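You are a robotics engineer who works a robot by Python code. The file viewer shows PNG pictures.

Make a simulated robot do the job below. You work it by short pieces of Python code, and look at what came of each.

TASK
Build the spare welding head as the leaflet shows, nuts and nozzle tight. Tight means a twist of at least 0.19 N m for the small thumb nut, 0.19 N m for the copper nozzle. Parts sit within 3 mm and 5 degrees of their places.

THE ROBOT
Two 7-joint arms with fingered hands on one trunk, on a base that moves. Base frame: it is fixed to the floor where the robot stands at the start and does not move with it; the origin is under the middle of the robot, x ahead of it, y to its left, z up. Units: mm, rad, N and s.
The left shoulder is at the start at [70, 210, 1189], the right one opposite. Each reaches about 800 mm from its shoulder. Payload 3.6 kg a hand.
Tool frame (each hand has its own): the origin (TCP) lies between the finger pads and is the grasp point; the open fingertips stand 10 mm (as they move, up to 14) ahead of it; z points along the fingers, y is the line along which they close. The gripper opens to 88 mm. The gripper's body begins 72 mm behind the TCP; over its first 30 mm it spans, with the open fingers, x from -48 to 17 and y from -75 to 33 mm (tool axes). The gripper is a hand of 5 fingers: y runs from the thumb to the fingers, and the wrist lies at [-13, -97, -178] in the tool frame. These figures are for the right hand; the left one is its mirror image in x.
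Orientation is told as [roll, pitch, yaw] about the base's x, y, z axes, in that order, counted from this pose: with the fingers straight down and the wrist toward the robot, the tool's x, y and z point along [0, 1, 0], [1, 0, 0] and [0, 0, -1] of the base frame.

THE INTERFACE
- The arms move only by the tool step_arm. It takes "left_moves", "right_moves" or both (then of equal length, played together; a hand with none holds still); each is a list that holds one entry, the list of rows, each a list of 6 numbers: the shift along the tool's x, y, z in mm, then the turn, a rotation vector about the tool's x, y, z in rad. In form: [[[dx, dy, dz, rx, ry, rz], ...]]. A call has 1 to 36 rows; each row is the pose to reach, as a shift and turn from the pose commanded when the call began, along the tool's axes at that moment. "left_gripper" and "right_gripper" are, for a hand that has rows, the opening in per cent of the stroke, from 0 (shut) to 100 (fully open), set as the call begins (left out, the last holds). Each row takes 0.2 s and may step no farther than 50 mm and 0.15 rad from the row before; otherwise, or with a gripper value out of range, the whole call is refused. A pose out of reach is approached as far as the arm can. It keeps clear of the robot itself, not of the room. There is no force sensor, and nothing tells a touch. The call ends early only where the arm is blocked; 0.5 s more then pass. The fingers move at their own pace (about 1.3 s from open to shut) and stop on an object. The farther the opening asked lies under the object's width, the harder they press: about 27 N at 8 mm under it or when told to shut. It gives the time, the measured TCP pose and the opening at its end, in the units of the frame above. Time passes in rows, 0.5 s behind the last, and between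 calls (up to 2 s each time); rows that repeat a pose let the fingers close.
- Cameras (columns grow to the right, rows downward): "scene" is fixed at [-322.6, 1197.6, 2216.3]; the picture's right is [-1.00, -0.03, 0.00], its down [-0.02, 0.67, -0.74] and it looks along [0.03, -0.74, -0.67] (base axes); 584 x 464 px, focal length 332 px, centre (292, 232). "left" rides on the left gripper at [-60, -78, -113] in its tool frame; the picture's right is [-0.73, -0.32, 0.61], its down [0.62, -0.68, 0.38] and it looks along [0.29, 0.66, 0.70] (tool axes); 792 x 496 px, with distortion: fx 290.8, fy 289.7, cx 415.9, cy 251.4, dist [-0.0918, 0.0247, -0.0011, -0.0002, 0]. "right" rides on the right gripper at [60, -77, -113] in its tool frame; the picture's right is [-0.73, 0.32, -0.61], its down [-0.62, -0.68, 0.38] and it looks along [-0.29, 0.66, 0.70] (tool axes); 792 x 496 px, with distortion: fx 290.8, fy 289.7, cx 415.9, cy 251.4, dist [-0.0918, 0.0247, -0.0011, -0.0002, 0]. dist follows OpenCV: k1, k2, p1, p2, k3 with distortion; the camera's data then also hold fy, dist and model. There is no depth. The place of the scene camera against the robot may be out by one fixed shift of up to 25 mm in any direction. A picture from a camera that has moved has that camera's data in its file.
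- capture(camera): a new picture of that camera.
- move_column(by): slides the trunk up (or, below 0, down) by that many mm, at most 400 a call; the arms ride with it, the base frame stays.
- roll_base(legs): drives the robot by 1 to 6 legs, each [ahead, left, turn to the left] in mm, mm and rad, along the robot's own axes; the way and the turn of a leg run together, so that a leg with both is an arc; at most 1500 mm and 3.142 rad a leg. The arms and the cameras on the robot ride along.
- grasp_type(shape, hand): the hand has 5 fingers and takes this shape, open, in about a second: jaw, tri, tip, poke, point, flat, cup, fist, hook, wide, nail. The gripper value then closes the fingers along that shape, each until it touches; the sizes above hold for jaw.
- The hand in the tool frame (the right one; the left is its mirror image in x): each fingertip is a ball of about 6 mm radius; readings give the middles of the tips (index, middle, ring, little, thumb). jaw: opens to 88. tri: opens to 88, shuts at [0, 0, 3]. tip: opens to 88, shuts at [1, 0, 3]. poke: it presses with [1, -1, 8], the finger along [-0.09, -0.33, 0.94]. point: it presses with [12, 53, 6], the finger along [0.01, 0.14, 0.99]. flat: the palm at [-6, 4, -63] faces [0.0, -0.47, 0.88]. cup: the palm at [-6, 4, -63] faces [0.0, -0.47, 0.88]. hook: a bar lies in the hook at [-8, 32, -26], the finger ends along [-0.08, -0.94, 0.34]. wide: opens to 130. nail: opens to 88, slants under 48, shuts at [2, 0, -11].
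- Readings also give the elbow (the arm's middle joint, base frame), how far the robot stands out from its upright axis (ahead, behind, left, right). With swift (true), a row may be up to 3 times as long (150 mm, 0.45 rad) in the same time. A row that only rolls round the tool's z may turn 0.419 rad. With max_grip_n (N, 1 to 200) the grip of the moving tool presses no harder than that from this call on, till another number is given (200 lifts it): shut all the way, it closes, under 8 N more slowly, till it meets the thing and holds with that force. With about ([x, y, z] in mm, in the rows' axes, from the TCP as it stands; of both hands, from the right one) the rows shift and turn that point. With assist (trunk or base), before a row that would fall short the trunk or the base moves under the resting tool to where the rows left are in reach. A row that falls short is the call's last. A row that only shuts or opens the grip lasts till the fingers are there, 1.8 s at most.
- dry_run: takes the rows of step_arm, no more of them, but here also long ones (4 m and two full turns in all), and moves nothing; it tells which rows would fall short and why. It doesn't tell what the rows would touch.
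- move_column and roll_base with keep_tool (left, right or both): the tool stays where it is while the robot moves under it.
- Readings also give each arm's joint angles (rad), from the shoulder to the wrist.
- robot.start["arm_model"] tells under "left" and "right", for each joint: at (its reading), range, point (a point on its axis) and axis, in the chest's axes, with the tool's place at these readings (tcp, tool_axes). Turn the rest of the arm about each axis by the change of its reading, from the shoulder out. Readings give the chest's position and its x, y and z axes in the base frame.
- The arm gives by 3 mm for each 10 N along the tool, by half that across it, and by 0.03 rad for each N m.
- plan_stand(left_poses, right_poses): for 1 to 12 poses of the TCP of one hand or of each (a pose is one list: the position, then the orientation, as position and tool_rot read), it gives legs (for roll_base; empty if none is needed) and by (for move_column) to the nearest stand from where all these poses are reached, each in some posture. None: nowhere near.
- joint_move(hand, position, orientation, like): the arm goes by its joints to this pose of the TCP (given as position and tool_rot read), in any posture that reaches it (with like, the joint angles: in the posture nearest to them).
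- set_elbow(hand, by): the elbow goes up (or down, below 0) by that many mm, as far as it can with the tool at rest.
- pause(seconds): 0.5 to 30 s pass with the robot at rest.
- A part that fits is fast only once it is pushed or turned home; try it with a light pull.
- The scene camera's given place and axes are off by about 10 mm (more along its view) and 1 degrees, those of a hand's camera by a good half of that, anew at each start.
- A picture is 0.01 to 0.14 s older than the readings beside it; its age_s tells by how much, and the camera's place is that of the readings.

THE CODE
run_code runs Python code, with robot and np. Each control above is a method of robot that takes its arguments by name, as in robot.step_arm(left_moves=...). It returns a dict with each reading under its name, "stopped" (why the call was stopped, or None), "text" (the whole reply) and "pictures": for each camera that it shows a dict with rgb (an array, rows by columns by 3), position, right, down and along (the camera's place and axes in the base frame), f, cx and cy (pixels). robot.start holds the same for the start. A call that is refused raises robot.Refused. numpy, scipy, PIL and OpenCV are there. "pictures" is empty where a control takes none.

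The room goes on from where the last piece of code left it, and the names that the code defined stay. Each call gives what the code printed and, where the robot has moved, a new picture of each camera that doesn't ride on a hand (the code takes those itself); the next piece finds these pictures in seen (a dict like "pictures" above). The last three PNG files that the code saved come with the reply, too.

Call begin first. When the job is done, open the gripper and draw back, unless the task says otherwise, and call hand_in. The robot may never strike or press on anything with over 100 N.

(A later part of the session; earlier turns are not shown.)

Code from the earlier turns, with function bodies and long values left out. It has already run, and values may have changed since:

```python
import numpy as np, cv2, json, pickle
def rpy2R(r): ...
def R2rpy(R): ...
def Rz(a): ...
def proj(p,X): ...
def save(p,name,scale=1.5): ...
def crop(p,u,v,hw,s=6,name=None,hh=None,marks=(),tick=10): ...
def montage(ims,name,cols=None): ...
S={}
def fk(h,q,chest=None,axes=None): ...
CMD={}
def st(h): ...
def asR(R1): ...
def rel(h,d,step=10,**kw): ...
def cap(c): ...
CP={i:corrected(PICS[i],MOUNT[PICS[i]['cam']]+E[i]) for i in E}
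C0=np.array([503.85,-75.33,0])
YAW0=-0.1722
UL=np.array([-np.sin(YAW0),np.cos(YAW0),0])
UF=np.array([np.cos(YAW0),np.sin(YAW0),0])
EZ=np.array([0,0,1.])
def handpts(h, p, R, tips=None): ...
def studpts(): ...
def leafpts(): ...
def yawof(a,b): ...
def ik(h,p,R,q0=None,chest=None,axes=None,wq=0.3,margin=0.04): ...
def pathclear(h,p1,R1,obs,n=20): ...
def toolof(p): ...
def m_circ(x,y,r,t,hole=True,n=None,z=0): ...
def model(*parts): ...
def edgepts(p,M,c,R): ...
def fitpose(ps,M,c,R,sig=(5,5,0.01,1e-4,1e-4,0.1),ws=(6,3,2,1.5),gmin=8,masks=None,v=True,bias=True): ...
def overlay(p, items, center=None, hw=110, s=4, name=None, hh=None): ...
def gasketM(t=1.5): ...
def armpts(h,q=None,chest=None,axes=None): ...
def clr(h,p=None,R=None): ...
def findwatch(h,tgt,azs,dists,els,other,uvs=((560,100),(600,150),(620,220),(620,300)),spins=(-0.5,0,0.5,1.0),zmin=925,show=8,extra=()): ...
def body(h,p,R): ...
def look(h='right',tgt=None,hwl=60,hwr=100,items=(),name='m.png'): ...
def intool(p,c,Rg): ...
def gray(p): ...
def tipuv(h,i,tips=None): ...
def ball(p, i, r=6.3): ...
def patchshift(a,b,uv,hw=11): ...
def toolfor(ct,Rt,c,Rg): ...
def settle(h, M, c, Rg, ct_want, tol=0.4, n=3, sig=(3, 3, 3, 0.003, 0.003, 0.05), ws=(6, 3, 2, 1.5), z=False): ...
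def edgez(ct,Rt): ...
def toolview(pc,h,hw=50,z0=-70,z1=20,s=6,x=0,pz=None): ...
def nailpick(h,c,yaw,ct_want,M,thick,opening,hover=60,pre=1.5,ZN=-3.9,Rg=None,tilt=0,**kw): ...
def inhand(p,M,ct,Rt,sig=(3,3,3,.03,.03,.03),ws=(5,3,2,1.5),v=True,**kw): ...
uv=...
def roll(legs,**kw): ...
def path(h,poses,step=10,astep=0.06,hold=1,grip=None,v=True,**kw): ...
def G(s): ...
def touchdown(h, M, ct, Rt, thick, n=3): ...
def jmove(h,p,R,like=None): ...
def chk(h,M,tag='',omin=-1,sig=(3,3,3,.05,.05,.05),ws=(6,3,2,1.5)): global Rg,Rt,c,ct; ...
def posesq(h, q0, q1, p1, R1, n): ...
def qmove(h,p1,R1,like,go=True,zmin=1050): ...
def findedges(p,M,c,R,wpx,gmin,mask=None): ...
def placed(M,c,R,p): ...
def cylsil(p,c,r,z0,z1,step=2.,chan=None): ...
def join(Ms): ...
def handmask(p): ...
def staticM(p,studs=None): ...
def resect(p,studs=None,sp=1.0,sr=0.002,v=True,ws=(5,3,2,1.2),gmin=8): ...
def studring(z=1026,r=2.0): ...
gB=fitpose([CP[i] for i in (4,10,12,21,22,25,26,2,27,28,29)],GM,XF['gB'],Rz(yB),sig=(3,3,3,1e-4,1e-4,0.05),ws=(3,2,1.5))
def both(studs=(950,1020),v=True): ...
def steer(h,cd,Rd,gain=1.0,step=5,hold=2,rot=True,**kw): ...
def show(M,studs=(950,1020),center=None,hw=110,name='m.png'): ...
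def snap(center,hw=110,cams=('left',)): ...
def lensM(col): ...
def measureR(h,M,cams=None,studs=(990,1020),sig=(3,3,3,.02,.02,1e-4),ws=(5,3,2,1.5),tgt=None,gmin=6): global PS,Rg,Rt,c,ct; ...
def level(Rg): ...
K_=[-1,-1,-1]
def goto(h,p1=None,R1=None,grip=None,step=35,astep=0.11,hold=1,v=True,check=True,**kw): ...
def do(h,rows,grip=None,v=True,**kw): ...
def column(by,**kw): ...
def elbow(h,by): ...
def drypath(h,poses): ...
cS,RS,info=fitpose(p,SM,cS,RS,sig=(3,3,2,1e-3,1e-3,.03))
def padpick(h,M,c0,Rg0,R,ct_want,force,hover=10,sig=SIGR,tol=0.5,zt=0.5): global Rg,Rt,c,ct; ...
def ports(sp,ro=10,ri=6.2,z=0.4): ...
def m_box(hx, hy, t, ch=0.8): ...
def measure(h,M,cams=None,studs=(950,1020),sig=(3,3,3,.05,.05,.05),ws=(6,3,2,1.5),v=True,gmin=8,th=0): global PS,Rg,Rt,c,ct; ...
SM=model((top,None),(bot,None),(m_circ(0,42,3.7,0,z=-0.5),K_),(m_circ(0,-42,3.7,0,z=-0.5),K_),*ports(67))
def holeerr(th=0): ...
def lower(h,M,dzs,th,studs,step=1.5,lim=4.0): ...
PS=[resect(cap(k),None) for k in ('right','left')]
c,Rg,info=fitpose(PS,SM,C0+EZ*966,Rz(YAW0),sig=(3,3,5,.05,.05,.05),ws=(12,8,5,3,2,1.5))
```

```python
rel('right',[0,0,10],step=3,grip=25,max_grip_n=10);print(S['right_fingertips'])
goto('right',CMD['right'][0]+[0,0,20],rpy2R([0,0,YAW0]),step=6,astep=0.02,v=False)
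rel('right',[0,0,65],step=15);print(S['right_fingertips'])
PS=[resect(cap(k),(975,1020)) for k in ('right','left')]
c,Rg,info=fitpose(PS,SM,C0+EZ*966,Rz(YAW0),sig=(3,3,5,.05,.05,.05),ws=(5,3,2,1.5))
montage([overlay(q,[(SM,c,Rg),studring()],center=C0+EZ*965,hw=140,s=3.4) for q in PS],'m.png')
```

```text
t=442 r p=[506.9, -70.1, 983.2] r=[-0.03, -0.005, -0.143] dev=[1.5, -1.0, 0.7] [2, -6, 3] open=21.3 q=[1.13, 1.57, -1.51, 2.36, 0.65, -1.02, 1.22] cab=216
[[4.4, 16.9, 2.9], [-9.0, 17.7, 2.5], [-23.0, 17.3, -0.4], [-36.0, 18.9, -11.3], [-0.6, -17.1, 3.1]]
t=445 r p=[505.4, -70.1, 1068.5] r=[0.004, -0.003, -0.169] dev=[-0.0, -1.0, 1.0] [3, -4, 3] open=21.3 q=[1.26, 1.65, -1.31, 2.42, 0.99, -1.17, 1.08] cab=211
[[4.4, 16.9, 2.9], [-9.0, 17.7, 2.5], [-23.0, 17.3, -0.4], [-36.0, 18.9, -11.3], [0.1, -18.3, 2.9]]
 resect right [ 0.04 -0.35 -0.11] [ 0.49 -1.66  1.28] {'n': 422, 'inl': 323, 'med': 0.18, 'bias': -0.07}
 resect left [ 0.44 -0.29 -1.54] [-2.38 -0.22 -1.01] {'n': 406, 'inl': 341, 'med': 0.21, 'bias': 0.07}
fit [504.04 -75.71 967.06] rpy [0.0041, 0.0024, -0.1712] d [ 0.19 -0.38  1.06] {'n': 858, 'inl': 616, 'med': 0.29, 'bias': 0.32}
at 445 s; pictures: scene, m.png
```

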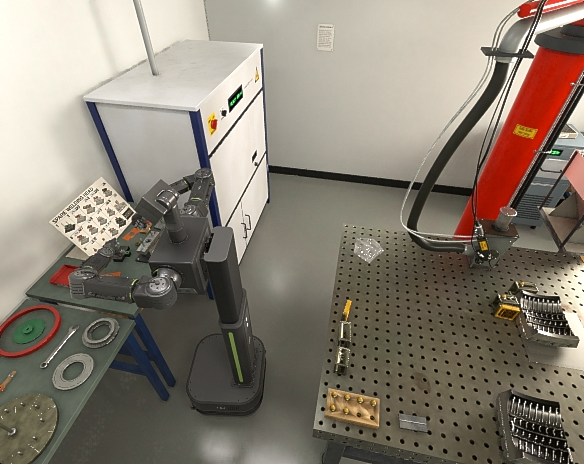

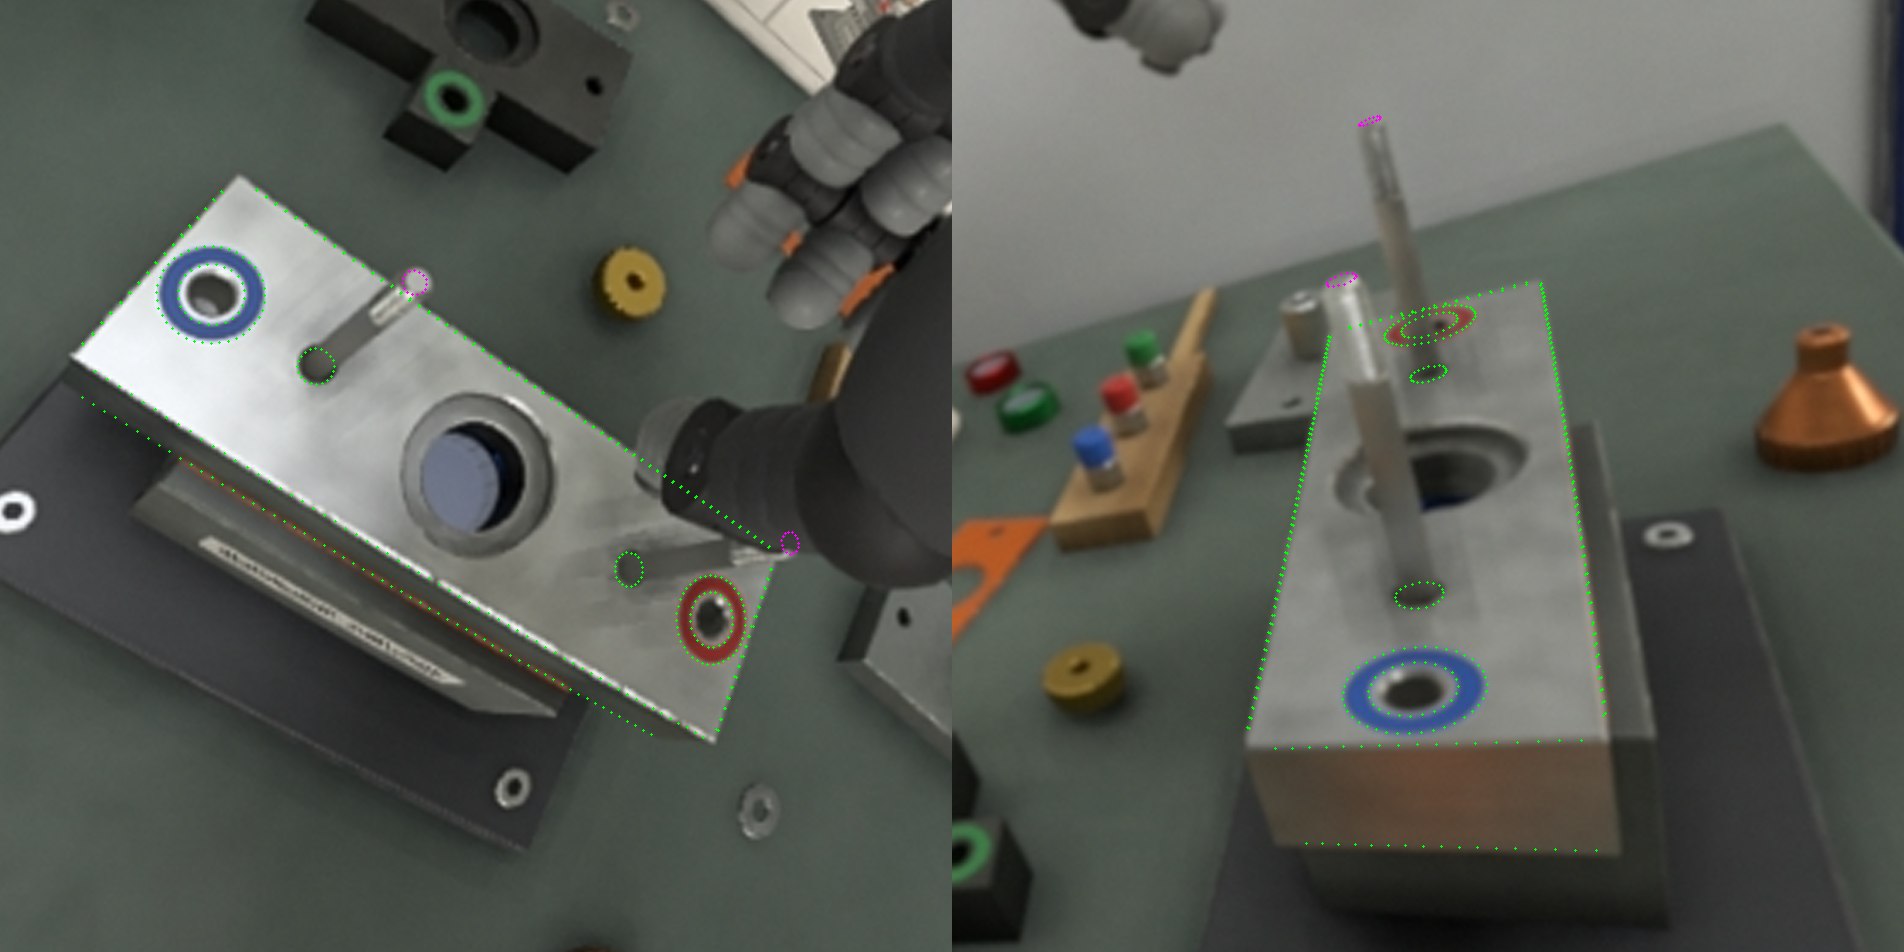

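```python
sv=(c.copy(),Rg.copy())
fitpose([CP[i] for i in (1,8,9,10,25,30,32,33)],SM,cS,RS,sig=(3,3,3,1e-4,1e-4,.03),ws=(3,2,1.5))
for t_ in (22,22.5,23,23.5,24):
    top,bot=m_box(24,79,t_); M_=model((top,None),(bot,None),(m_circ(0,42,3.7,0,z=-0.5),K_),(m_circ(0,-42,3.7,0,z=-0.5),K_),*ports(67))
    print(t_,end=' ');fitpose(PS,M_,*sv,sig=(3,3,5,.05,.05,.05),ws=(2,1.5))
W=findwatch('right',C0+EZ*944-24*UF,[np.pi+YAW0+a for a in (0,0.4,0.7)],[130,160],[0.1,0.25,0.4],[body('left',*CMD['left']),(np.array([C0+a*UL+b*UF+EZ*955 for a in range(-70,71,10) for b in (-12,12)]),np.full(30,14.))],uvs=((280,120),(240,170),(210,230),(150,250)),spins=(-1.2,-0.8,-0.4,0),show=8,zmin=925)
```

```text
fit [ 381.92 -330.16  901.96] rpy [0.0003, -0.0003, -0.1906] d [ 0.44 -1.31 -0.67] {'n': 2962, 'inl': 2425, 'med': 0.22, 'bias': 0.31}
22 fit [504.03 -75.72 967.1 ] rpy [0.0043, 0.0025, -0.1713] d [-0.01 -0.01  0.03] {'n': 856, 'inl': 620, 'med': 0.29, 'bias': 0.29}
22.5 fit [504.04 -75.71 967.06] rpy [0.004, 0.0024, -0.1712] d [-0.  0.  0.] {'n': 858, 'inl': 623, 'med': 0.29, 'bias': 0.32}
23 fit [504.02 -75.73 967.09] rpy [0.0044, 0.0025, -0.1713] d [-0.02 -0.02  0.03] {'n': 859, 'inl': 636, 'med': 0.28, 'bias': 0.29}
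23.5 fit [503.99 -75.76 967.16] rpy [0.0049, 0.0027, -0.1713] d [-0.06 -0.04  0.09] {'n': 860, 'inl': 639, 'med': 0.29, 'bias': 0.25}
24 fit [504.   -75.75 967.13] rpy [0.0047, 0.0026, -0.1713] d [-0.04 -0.03  0.07] {'n': 859, 'inl': 631, 'med': 0.29, 'bias': 0.27}
0 30 (3.369392653589793, 160, 0.4, (150, 250), -0.4) [ 454.55 -186.21  964.84] [ 0.36 -0.74 -0.49] [ 0.98  1.79 -2.1   2.14 -1.22 -1.07  2.87]
1 29 (3.369392653589793, 160, 0.4, (150, 250), -0.8) [ 468.42 -174.64 1002.98] [-0.13 -0.91  0.03] [ 1.18  1.87 -2.19  2.16 -1.43 -0.99  2.6 ]
2 29 (3.369392653589793, 160, 0.25, (150, 250), -0.8) [ 460.22 -176.55  997.12] [-0.07 -1.05 -0.02] [ 1.07  1.75 -2.23  2.07 -1.5  -1.29  2.7 ]
3 29 (3.369392653589793, 160, 0.25, (150, 250), -1.2) [ 463.32 -151.58 1031.01] [-0.83 -1.    0.74] [ 1.09  1.81 -2.19  2.13 -1.69 -1.24  2.4 ]
at 445 s; pictures: none, as the robot has not moved
```

```python
def stackpts(top=967):
    P=[C0+a*UL+b*UF+EZ*z for a in range(-70,71,10) for b in (-12,12) for z in (955,)]+[C0+a*UL+b*UF+EZ*z for a in range(-40,41,10) for b in (-16,16) for z in np.arange(905,top-10,10.)]
    return np.array(P),np.full(len(P),14.)
tg=C0+EZ*944+52*UL
W=findwatch('left',tg,[np.pi/2+YAW0+a for a in (0,0.3,0.6)],[120,150],[0.0,0.08],[body('right',*CMD['right']),stackpts()],uvs=((560,120),(600,150),(620,220),(650,280)),spins=(0.4,0.7,1.0,1.3),show=10,zmin=908)
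print(st('left'))
```

```text
0 71 (1.3985963267948966, 150, 0.08, (600, 150), 0.4) [620.37  -1.32 941.1 ] [-0.01 -0.86 -1.4 ] [ 1.14 -0.19 -1.94  0.71  0.69  0.58  0.69]
1 70 (1.3985963267948966, 150, 0.08, (600, 150), 0.7) [617.25  -3.25 971.46] [ 0.46 -0.91 -1.79] [ 1.25 -0.17 -2.1   0.85  1.08  0.67  0.18]
2 70 (1.3985963267948966, 150, 0.0, (600, 150), 0.7) [617.61  -1.21 968.3 ] [ 0.47 -0.99 -1.79] [ 1.24 -0.22 -2.22  0.77  1.22  0.82  0.17]
3 68 (1.6985963267948967, 150, 0.08, (600, 150), 0.4) [608.84  29.46 941.1 ] [-0.01 -0.86 -1.1 ] [ 1.24 -0.03 -2.08  1.22  1.94  0.57 -0.45]
4 67 (1.6985963267948967, 150, 0.08, (600, 150), 0.7) [606.43  26.7  971.46] [ 0.46 -0.91 -1.49] [ 1.28 -0.02 -2.09  1.29  1.93  0.67 -0.72]
5 67 (1.6985963267948967, 150, 0.0, (600, 150), 0.7) [606.16  28.75 968.3 ] [ 0.47 -0.99 -1.49] [ 1.25 -0.03 -2.12  1.24  1.84  0.76 -0.62]
6 67 (1.9985963267948965, 150, 0.0, (600, 150), 1.0) [575.8   49.17 996.58] [ 0.97 -0.91 -1.6 ] [ 1.15  0.02 -2.01  1.53  2.15  1.03 -1.45]
7 66 (1.9985963267948965, 150, 0.08, (600, 150), 0.4) [588.72  55.46 941.1 ] [-0.01 -0.86 -0.8 ] [ 1.18  0.02 -2.04  1.48  2.43  0.9  -1.  ]
8 66 (1.6985963267948967, 150, 0.0, (600, 150), 1.0) [594.64  27.27 996.58] [ 0.97 -0.91 -1.9 ] [ 1.29 -0.03 -2.13  1.32  1.82  0.85 -0.9 ]
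9 66 (1.9985963267948965, 150, 0.08, (600, 150), 0.7) [587.23  52.11 971.46] [ 0.46 -0.91 -1.19] [ 1.25 -0.   -2.08  1.53  2.39  1.   -1.22]
t=445 l p=[600.6, 27.8, 1007.2] r=[-0.287, -0.439, -1.04] dev=[-0.2, -0.8, -1.0] [0, -2, -5] open=37.0 q=[1.58, -0.03, -2.06, 1.32, 2.63, 0.03, -0.62]
at 445 s; pictures: none, as the robot has not moved
```

```python
import datetime, inspect
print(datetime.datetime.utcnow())
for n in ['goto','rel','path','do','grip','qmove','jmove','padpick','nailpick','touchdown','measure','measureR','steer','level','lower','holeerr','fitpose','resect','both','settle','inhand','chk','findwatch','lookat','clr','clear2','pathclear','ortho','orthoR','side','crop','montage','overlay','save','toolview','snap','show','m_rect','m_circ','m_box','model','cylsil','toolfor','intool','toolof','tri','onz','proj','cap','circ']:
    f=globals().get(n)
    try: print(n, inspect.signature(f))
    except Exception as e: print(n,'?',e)
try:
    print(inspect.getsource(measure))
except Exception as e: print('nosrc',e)
st()
for i,w in enumerate(W[:6]): print(i,[np.round(x,2) if not isinstance(x,np.ndarray) or x.ndim<2 else np.round(R2rpy(x),2) for x in w])
```

```text
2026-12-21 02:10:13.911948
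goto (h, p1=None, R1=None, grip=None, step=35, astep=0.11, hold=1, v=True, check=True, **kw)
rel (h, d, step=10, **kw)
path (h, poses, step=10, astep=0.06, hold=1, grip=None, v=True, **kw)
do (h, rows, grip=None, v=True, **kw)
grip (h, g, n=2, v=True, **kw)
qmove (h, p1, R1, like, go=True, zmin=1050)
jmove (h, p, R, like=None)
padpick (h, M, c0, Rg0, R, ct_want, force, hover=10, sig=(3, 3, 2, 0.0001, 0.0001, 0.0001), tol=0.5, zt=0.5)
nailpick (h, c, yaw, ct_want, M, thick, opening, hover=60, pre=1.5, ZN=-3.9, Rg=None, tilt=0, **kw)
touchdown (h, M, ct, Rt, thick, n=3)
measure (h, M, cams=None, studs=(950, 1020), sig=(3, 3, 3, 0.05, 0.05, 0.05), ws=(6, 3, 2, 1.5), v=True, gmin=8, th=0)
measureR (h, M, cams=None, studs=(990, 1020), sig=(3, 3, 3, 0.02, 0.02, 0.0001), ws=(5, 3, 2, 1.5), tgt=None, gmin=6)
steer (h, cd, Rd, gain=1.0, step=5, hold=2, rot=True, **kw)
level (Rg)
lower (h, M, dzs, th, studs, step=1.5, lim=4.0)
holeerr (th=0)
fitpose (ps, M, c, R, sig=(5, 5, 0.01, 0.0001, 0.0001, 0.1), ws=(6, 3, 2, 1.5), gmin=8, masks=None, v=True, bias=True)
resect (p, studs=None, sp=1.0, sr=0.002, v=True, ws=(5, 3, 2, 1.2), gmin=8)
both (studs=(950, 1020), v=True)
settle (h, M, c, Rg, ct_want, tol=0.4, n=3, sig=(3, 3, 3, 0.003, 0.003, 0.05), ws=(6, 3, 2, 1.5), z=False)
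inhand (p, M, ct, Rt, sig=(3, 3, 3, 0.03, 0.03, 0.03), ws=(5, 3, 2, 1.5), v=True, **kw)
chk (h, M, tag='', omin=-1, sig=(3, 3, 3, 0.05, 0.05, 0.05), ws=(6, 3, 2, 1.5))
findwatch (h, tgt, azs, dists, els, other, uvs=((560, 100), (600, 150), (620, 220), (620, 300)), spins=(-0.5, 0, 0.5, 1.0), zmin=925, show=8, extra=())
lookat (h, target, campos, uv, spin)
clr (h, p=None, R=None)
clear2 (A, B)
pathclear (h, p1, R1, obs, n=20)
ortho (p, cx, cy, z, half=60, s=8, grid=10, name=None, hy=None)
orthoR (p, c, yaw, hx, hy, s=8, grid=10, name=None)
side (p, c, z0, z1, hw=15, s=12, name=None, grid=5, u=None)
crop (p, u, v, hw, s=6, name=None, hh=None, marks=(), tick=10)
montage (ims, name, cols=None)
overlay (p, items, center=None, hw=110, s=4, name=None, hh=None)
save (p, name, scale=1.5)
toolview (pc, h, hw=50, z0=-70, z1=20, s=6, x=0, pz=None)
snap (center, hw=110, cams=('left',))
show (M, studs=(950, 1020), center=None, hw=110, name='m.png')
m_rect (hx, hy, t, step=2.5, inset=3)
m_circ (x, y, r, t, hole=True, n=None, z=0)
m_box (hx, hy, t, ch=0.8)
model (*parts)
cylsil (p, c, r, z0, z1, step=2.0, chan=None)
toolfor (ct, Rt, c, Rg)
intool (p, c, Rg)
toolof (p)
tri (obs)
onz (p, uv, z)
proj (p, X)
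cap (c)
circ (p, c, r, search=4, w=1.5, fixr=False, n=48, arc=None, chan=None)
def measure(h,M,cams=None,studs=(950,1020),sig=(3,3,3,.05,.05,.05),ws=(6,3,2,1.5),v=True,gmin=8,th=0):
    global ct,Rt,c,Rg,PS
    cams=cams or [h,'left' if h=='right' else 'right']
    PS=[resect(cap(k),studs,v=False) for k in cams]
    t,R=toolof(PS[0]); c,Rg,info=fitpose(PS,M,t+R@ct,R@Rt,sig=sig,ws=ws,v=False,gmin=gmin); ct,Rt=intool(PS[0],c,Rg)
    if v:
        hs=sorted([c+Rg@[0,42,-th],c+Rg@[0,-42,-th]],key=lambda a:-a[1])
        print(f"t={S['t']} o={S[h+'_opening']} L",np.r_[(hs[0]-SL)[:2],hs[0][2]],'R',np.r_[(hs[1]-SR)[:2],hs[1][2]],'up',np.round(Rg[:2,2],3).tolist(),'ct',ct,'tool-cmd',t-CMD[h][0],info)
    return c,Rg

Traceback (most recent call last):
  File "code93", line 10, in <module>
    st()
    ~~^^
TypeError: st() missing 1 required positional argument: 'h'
at 445 s; pictures: none, as the robot has not moved
```

```python
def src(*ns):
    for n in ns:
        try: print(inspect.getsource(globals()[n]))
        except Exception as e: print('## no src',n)
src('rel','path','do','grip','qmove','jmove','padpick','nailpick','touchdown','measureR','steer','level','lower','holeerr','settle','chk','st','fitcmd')
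```

```text
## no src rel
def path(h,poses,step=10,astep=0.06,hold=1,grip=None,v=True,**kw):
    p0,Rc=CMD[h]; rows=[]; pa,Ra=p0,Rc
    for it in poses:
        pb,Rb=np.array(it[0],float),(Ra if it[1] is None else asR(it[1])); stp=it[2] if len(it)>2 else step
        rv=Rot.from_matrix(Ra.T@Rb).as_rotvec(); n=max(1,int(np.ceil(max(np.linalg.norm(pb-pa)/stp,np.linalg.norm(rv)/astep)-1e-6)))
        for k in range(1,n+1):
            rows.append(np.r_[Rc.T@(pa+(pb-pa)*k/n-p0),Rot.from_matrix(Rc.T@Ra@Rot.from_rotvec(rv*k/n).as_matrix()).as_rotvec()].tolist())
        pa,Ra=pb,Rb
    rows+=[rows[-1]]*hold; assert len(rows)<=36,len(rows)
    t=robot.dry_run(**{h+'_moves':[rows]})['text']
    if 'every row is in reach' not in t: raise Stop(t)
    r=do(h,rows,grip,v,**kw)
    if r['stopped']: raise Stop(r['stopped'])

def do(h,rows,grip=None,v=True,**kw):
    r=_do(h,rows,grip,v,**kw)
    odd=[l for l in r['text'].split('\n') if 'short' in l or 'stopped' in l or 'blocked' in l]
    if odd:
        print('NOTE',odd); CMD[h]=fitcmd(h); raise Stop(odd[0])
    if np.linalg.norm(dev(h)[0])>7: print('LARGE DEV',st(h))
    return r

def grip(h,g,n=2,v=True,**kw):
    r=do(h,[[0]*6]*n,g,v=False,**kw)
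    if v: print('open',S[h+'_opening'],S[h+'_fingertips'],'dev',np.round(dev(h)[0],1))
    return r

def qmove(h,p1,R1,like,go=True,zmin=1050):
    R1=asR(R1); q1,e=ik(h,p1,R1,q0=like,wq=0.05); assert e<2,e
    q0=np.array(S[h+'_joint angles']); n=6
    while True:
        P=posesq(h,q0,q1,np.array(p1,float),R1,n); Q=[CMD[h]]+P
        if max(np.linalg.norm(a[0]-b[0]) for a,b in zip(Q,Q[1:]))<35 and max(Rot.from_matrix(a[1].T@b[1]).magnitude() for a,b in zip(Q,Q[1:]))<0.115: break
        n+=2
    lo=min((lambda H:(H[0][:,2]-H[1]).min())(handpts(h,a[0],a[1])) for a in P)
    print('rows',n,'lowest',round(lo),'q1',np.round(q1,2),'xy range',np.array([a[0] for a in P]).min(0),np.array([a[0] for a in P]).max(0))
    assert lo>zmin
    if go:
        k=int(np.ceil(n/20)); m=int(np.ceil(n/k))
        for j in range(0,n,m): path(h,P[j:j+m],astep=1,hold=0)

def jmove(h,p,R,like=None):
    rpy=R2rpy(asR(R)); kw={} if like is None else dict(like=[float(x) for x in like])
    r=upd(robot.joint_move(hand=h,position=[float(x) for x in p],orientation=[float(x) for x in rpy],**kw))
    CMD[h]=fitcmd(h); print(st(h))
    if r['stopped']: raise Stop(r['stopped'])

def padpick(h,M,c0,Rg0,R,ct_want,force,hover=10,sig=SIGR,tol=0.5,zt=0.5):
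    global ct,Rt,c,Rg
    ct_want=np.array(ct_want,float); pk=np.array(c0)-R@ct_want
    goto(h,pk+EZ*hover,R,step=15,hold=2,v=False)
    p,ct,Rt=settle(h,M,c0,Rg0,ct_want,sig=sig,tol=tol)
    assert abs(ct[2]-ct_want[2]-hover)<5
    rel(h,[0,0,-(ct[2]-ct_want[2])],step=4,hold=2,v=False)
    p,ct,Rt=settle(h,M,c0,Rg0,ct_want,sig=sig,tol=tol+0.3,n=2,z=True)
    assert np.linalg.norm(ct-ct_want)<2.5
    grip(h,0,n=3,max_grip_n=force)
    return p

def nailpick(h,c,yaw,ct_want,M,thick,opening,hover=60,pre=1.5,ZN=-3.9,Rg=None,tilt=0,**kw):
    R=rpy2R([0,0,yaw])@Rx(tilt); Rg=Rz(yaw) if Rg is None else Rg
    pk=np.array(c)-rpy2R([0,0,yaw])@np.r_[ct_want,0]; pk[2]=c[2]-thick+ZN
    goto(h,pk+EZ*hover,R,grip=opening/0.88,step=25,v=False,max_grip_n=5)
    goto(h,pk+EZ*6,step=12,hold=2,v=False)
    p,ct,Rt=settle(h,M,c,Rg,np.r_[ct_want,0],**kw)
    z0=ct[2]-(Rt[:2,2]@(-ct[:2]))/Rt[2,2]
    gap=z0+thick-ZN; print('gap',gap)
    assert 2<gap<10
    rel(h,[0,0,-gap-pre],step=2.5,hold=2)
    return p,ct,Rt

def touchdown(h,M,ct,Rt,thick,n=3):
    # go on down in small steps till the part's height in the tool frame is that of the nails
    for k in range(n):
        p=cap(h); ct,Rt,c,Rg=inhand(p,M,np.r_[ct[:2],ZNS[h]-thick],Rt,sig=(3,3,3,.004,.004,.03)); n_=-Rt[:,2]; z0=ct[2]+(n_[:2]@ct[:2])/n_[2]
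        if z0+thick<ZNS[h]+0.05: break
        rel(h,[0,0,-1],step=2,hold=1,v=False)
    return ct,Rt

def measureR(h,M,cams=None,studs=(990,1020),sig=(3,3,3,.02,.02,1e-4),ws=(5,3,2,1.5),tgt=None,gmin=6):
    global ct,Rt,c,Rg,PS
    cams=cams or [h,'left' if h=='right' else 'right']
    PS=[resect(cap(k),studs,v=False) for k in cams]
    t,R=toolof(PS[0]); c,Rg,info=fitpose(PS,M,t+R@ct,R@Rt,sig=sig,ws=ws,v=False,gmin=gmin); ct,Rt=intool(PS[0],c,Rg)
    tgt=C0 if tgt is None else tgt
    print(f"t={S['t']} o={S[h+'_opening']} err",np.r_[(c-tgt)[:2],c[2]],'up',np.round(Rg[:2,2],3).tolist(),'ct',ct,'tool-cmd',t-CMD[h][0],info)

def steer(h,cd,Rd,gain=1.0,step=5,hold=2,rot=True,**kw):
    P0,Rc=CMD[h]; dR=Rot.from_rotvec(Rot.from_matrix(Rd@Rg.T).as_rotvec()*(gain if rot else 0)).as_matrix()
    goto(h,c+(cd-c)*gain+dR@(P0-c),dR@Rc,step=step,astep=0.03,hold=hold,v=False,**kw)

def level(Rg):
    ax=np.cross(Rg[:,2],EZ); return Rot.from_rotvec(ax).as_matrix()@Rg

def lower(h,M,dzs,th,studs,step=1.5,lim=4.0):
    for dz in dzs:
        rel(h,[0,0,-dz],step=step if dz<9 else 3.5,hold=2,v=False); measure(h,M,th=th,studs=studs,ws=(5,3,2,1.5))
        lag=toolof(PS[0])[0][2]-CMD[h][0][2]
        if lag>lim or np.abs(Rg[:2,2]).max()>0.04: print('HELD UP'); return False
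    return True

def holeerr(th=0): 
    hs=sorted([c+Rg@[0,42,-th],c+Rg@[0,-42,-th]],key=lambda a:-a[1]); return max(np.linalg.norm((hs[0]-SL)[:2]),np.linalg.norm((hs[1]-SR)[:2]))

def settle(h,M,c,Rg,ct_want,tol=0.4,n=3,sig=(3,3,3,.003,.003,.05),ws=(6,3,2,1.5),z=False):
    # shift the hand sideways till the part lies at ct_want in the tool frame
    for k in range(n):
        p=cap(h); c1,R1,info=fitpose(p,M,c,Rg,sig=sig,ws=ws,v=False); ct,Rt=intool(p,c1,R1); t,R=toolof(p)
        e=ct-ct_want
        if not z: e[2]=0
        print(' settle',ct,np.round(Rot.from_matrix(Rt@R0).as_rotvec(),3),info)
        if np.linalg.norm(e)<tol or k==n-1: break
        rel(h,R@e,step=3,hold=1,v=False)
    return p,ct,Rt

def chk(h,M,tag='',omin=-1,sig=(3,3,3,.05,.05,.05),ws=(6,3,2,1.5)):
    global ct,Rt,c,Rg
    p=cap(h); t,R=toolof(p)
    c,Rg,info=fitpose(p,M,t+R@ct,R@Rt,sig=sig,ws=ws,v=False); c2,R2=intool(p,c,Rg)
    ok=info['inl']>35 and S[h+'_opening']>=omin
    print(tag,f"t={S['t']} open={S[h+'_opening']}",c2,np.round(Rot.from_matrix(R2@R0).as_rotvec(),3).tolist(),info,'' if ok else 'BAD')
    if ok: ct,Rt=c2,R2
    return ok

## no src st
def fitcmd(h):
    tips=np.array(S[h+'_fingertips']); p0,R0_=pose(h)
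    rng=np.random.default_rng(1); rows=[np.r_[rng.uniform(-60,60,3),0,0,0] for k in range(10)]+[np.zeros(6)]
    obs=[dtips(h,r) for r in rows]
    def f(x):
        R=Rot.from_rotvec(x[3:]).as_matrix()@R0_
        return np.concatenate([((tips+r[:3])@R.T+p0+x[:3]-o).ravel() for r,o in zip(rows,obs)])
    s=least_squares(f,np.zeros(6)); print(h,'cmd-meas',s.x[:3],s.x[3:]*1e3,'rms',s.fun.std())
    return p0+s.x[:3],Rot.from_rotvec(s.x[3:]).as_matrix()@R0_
at 445 s; pictures: none, as the robot has not moved
```

```python
print(st('left'));print(st('right'))
for i in (3,4):
    p,R=W[i][6],W[i][7]; print(i,p,R2rpy(R),clr('left',p,R),pathclear('left',p,R,[studpts(),stackpts(),leafpts()]))
    H=handpts('left',p,R); print((H[0][:,2]-H[1]).min())
p=cap('left'); save(p,'l.png')
```

```text
t=445 l p=[600.6, 27.8, 1007.2] r=[-0.287, -0.439, -1.04] dev=[-0.2, -0.8, -1.0] [0, -2, -5] open=37.0 q=[1.58, -0.03, -2.06, 1.32, 2.63, 0.03, -0.62]
t=445 r p=[505.4, -70.1, 1068.5] r=[0.004, -0.003, -0.169] dev=[-0.0, -1.0, 1.0] [3, -4, 3] open=21.3 q=[1.26, 1.65, -1.31, 2.42, 0.99, -1.17, 1.08] cab=211
3 [608.84  29.46 941.1 ] [-0.01 -0.86 -1.1 ] {'arm_stud': 147, 'hand_stud': 99, 'leaf': 161, 'other': 129, 'cab': 542, 'ik': 0.0, 'q': [1.26, -0.04, -2.11, 1.22, 1.96, 0.59, -0.43]} [99, 68, 161]
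916.9507755210243
4 [606.43  26.7  971.46] [ 0.46 -0.91 -1.49] {'arm_stud': 142, 'hand_stud': 83, 'leaf': 189, 'other': 104, 'cab': 535, 'ik': 0.0, 'q': [1.31, -0.04, -2.13, 1.29, 1.96, 0.69, -0.7]} [83, 67, 182]
932.7073269966497
at 445 s; pictures: l.png
```

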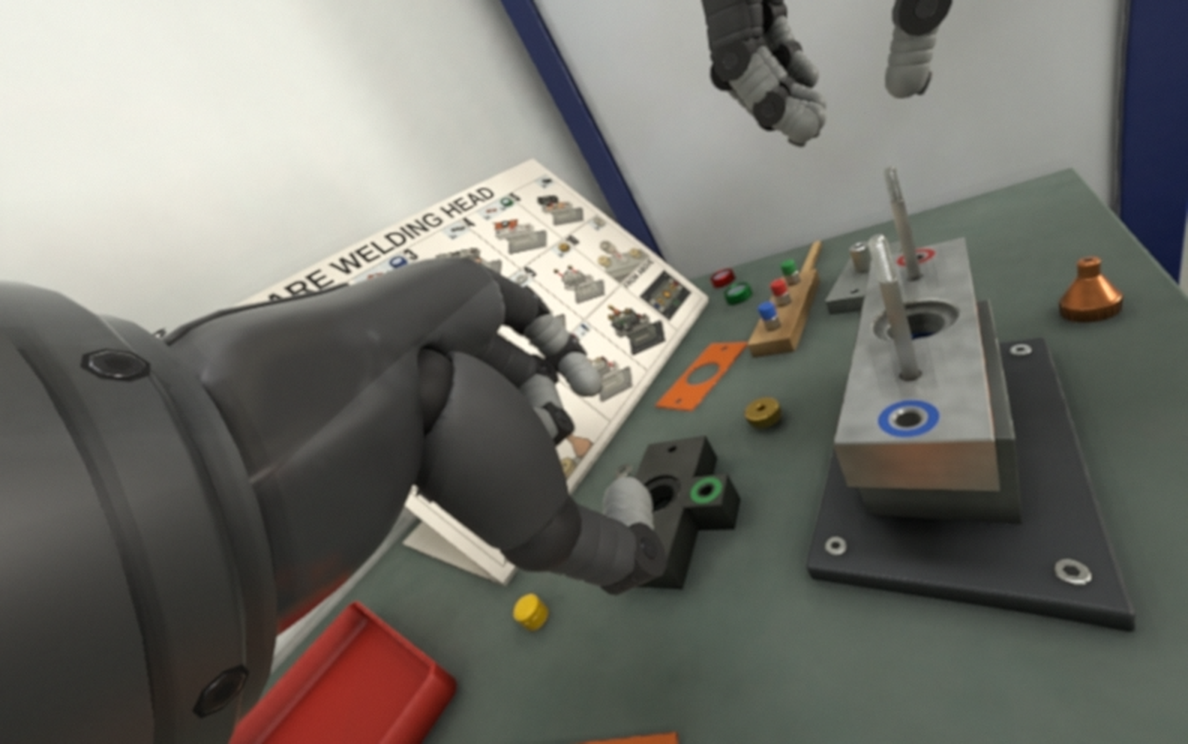

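```python
WATCH=(CMD['left'][0].copy(),CMD['left'][1].copy())
goto('left',W[4][6],W[4][7],step=20,astep=0.08,hold=2)
p=cap('left'); save(p,'l.png'); print(p['position'])
uv=proj(p,C0+EZ*944+UL*52); crop(p,uv[0],uv[1],100,s=5,name='c.png')
```

```text
t=447 l p=[607.3, 25.2, 972.4] r=[0.467, -0.907, -1.492] dev=[0.9, -1.5, 0.9] [-1, -3, -2] open=37.0 q=[1.23, 0.01, -1.99, 1.3, 1.88, 0.6, -0.77]
[493.74 125.26 951.49]
Traceback (most recent call last):
  File "code99", line 4, in <module>
    uv=proj(p,C0+EZ*944+UL*52); crop(p,uv[0],uv[1],100,s=5,name='c.png')
                                             ~~^^^
IndexError: index 1 is out of bounds for axis 0 with size 1
at 447 s; pictures: scene, l.png
```

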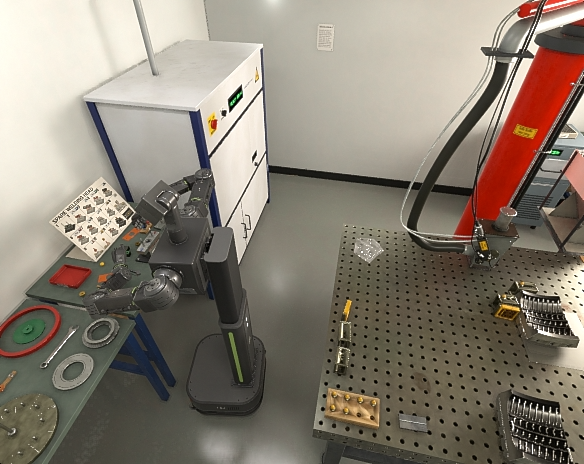

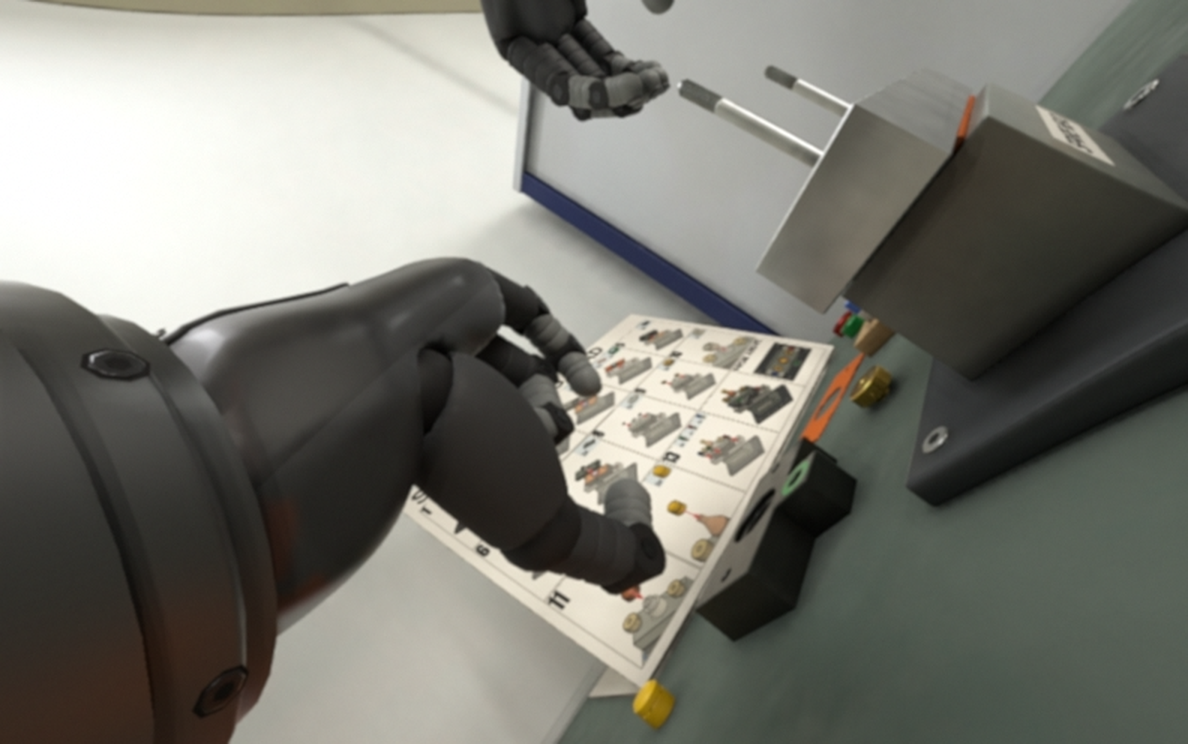

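```python
crop(p,625,105,60,s=9,name='c.png')
print(clr('left'))
```

```text
{'arm_stud': 143, 'hand_stud': 83, 'leaf': 189, 'other': 104, 'cab': 535}
at 447 s; pictures: c.png
```

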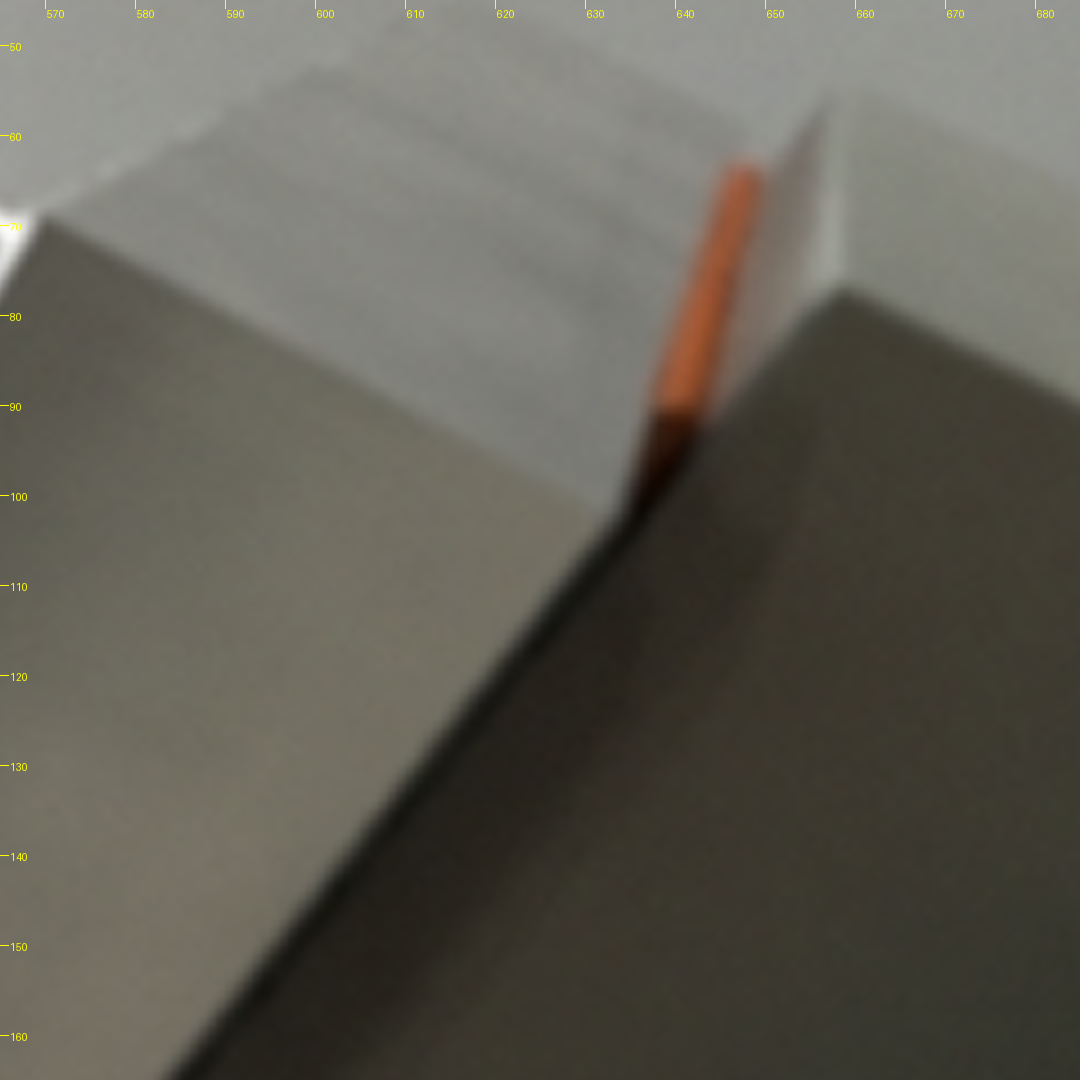

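```python
goto('left',WATCH[0]+[10,20,10],WATCH[1],step=25,v=False)
cB,RB=gB[0],gB[1]; yB=np.arctan2(RB[1,0],RB[0,0]); print(cB,yB)
yawp=yB+np.pi/2
Rp=rpy2R([0,0,yawp]); pk=cB-Rp@[-1.5,34.6,0]; pk[2]=876
Rd=rpy2R([0,0,YAW0-np.pi/2]); cd=G(-60)-12*UL; pd=cd-Rd@[-1.5,34.6,0]; pd[2]=886
print(pk,pd)
q=np.array(S['left_joint angles'])
for k in np.linspace(0,1,6):
    pp=pk+(pd-pk)*k+EZ*20; R=rpy2R([0,0,yawp+(YAW0-np.pi/2-yawp)*k]); q,e=ik('left',pp,R,q0=q); print(np.round(q,2),round(e,1))
print(pathclear('left',pk+EZ*80,Rp,[studpts(),stackpts(),leafpts()]),clr('left',pk,Rp))
print(np.round(robot.start['arm_model']['left']['joints'][0]['range'],2) if 'joints' in robot.start['arm_model']['left'] else robot.start['arm_model']['left'])
```

```text
[667.52 112.55 881.51] -1.2779326686835635
[633.96 104.   876.  ] [541.44 255.29 886.  ]
[ 1.28 -0.36 -1.85  0.88  0.8  -1.34  1.78] 0.0
[ 1.39 -0.1  -1.94  1.33  0.76 -1.15  1.65] 0.0
[ 1.46  0.09 -2.01  1.56  0.74 -0.88  1.4 ] 0.0
[ 1.58  0.2  -2.15  1.66  0.84 -0.52  1.06] 0.0
[ 1.59  0.32 -2.16  1.68  1.47 -0.35  0.08] 0.0
[ 1.5   0.43 -2.02  1.63  2.01 -0.58 -0.87] 0.0
[71, 95, 164] {'arm_stud': 70, 'hand_stud': 57, 'leaf': 137, 'other': 92, 'cab': 520, 'ik': 0.2, 'q': [1.1, -0.36, -1.63, 0.81, 0.51, -1.37, 1.66]}
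{'at': [2.22739, 0.51679, -1.74341, 1.92021, 1.52123, -1.4111, 1.40796], 'range': [[-1.15192, 2.96706], [-0.40143, 2.56563], [-2.56563, 2.56563], [0.03491, 2.51327], [-2.86234, 2.86234], [-1.41372, 1.41372], [-3.00197, 3.00197]], 'point': [[67.9, 143.5, 0.1], [67.9, 211.5, 0.1], [131.2, 257.0, 49.0], [293.1, 338.3, 167.8], [337.8, 252.5, 181.3], [382.4, 59.6, 175.6], [415.6, 59.6, 131.7]], 'axis': [[0.0, -1.0, 0.001], [-0.6119, 0.0008, 0.7909], [-0.6877, -0.4946, -0.5315], [0.5357, 0.1485, -0.8313], [-0.225, 0.9739, 0.029], [-0.7864, -0.164, -0.5956], [-0.6038, 0.0001, 0.7972]], 'slides': [False, False, False, False, False, False, False], 'tcp': [479.7, 47.0, -2.0], 'tool_axes': [[-0.0014, 1.0, -0.0012], [1.0, 0.0014, 0.0024], [0.0024, -0.0012, -1.0]]}
at 450 s; pictures: scene
```

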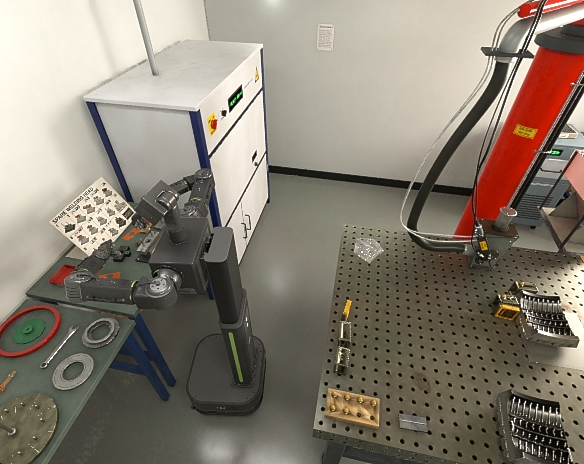

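```python
def sweep(h,y0,y1,xo,cd,q0=None):
    Rp=rpy2R([0,0,y0]); pk=cB-Rp@[xo,34.6,0]; pk[2]=876
    Rd=rpy2R([0,0,y1]); pd=cd-Rd@[xo,34.6,0]; pd[2]=886
    q=np.array(S[h+'_joint angles']) if q0 is None else q0
    print(h,y0,y1,pk,pd)
    for k in np.linspace(0,1,5):
        pp=pk+(pd-pk)*k+EZ*10; R=rpy2R([0,0,y0+(y1-y0)*k]); q,e=ik(h,pp,R,q0=q); print('  ',np.round(q,2),round(e,1),np.round(fk(h,q)[2][3]))
sweep('left',yB-np.pi/2,YAW0-np.pi/2,-1.5,G(-60)-12*UL)
sweep('right',yB+np.pi/2,YAW0+np.pi/2,1.5,G(-60)+12*UL)
print(robot.start['arm_model']['right']['range'])
```

```text
left -2.84872899547846 -1.7429963267948965 [701.08 121.1  876.  ] [541.44 255.29 886.  ]
   [ 1.3  -0.36 -1.73  0.25  2.04 -1.37 -2.3 ] 96.9 [ 437.  346. 1173.]
   [ 1.33 -0.36 -2.28  0.21  2.71 -1.37 -2.15] 48.7 [ 439.  352. 1168.]
   [ 1.34 -0.27 -2.26  0.33  2.76 -1.34 -1.94] 0.0 [ 451.  378. 1169.]
   [ 1.6   0.08 -2.31  1.19  2.79 -0.75 -1.65] 0.0 [ 480.  484. 1242.]
   [ 1.73  0.23 -2.42  1.61  2.79 -0.35 -1.43] 0.0 [ 475.  533. 1280.]
right 0.2928636581113331 1.3985963267948966 [634.83 101.13 876.  ] [533.69 210.76 886.  ]
   [ 1.05  0.87 -1.5   1.79  0.65 -0.87  0.92] 0.0 [ 364. -154. 1144.]
   [ 1.1   0.88 -1.57  1.84  0.78 -0.75  0.66] 0.0 [ 365. -157. 1152.]
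   [ 1.15  0.87 -1.64  1.87  0.97 -0.67  0.35] 0.0 [ 372. -154. 1160.]
   [ 1.19  0.83 -1.69  1.87  1.2  -0.64 -0.01] 0.0 [ 383. -146. 1165.]
   [ 1.2   0.77 -1.69  1.86  1.42 -0.68 -0.36] 0.0 [ 395. -131. 1162.]
[[-1.15192, 2.96706], [-0.40143, 2.56563], [-2.56563, 2.56563], [0.03491, 2.51327], [-2.86234, 2.86234], [-1.41372, 1.41372], [-3.00197, 3.00197]]
at 450 s; pictures: none, as the robot has not moved
```

```python
y0=yB+np.pi/2; y1=YAW0+np.pi/2
cdB=G(-60)+12*UL
pkB=cB-rpy2R([0,0,y0])@[1.5,34.6,0]; pkB[2]=876
pdB=cdB-rpy2R([0,0,y1])@[1.5,34.6,0]; pdB[2]=886
ptri=cdB-rpy2R([0,0,YAW0])@[-13,-0.3,0]; ptri[2]=893
oth=[body('right',pkB,[0,0,y0]),body('right',pdB,[0,0,y1]),body('right',ptri,[0,0,YAW0]),body('right',ptri+EZ*150,[0,0,YAW0])]
for pp,yy in((pkB,y0),(pdB,y1),(ptri,YAW0)): print(clr('right',pp,[0,0,yy]))
W2=findwatch('left',cdB,(1.0,1.3,1.6,1.9),(230,280),(0.4,0.6),oth,zmin=945)
```

```text
{'arm_stud': 21, 'hand_stud': 44, 'leaf': 111, 'other': -38, 'cab': 267, 'ik': 0.0, 'q': [1.03, 0.86, -1.51, 1.77, 0.63, -0.85, 0.92]}
{'arm_stud': 46, 'hand_stud': 92, 'leaf': 257, 'other': -29, 'cab': 291, 'ik': 0.0, 'q': [1.02, 0.76, -1.49, 1.84, 1.35, -0.78, -0.41]}
{'arm_stud': 137, 'hand_stud': 240, 'leaf': 285, 'other': 10, 'cab': 451, 'ik': 0.0, 'q': [1.54, 0.22, -2.16, 1.95, 0.69, -1.37, 2.21]}
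0 126 (1.3, 280, 0.6, (600, 150), 0) [670.97 380.91 947.98] [-0.14 -0.23 -1.28] [ 1.45  0.65 -1.91  1.23  2.63 -0.75 -1.29]
1 126 (1.6, 280, 0.4, (600, 150), 0.5) [635.78 403.49 959.35] [ 0.23 -0.57 -1.38] [ 1.01  0.98 -1.42  1.61  2.67 -0.49 -1.8 ]
2 123 (1.3, 280, 0.6, (620, 300), -0.5) [657.7  364.6  955.25] [-0.67 -0.34 -0.86] [ 1.18  0.68 -1.58  1.15  2.74 -0.86 -1.03]
3 121 (1.3, 280, 0.4, (600, 150), 0.5) [678.23 367.56 959.35] [ 0.23 -0.57 -1.68] [ 1.16  0.66 -1.51  1.11  2.74 -0.95 -1.93]
4 121 (1.3, 280, 0.6, (620, 220), 0) [666.88 363.78 962.69] [-0.27 -0.4  -1.23] [ 1.33  0.66 -1.75  1.18  2.74 -0.84 -1.36]
5 119 (1.6, 280, 0.6, (620, 300), -0.5) [617.05 394.59 955.25] [-0.67 -0.34 -0.56] [ 1.1   0.98 -1.59  1.63  2.74 -0.39 -0.95]
6 119 (1.6, 280, 0.6, (620, 220), 0) [626.06 396.53 962.69] [-0.27 -0.4  -0.93] [ 1.33  0.96 -1.79  1.65  2.63 -0.39 -1.14]
7 118 (1.6, 280, 0.6, (600, 150), 0) [624.91 414.1  947.98] [-0.14 -0.23 -0.98] [ 1.59  0.9  -2.1   1.68  2.46 -0.32 -0.96]
at 450 s; pictures: none, as the robot has not moved
```

```python
for s_ in (-60,-30,0,30):
    cd=G(s_)-12*UL; pt=cd-rpy2R([0,0,YAW0])@[-13,-0.3,0]; pt[2]=888
    print(s_,clr('right',pt,[0,0,YAW0]),clr('right',pt+EZ*120,[0,0,YAW0])['q'])
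w=W2[6]
print(pathclear('left',w[6]+EZ*50,w[7],[studpts(),stackpts(),leafpts()]))
goto('left',w[6]+EZ*50,w[7],step=35,v=False); goto('left',w[6],w[7],hold=2)
WL2=(w[6],w[7])
p=cap('left'); save(p,'l.png')
```

```text
-60 {'arm_stud': 129, 'hand_stud': 217, 'leaf': 271, 'other': 13, 'cab': 427, 'ik': 0.0, 'q': [1.52, 0.3, -2.17, 2.01, 0.64, -1.37, 2.2]} [1.87, 0.34, -2.1, 2.18, 0.96, -1.37, 2.16]
-30 {'arm_stud': 104, 'hand_stud': 212, 'leaf': 246, 'other': -7, 'cab': 404, 'ik': 0.0, 'q': [1.42, 0.38, -2.03, 1.92, 0.6, -1.37, 2.02]} [1.8, 0.39, -2.04, 2.09, 0.94, -1.37, 2.02]
0 {'arm_stud': 81, 'hand_stud': 204, 'leaf': 222, 'other': -25, 'cab': 389, 'ik': 0.0, 'q': [1.3, 0.43, -1.86, 1.83, 0.55, -1.37, 1.84]} [1.72, 0.43, -1.96, 2.0, 0.91, -1.37, 1.89]
30 {'arm_stud': 61, 'hand_stud': 199, 'leaf': 199, 'other': -37, 'cab': 383, 'ik': 0.0, 'q': [1.16, 0.45, -1.67, 1.73, 0.5, -1.37, 1.64]} [1.64, 0.46, -1.87, 1.89, 0.89, -1.37, 1.76]
[120, 104, 182]
t=453 l p=[628.3, 396.3, 960.2] r=[-0.261, -0.405, -0.934] dev=[2.2, -0.2, -2.5] [1, -9, -5] open=37.0 q=[1.18, 0.96, -1.6, 1.63, 2.42, -0.44, -1.02]
at 453 s; pictures: scene, l.png
```

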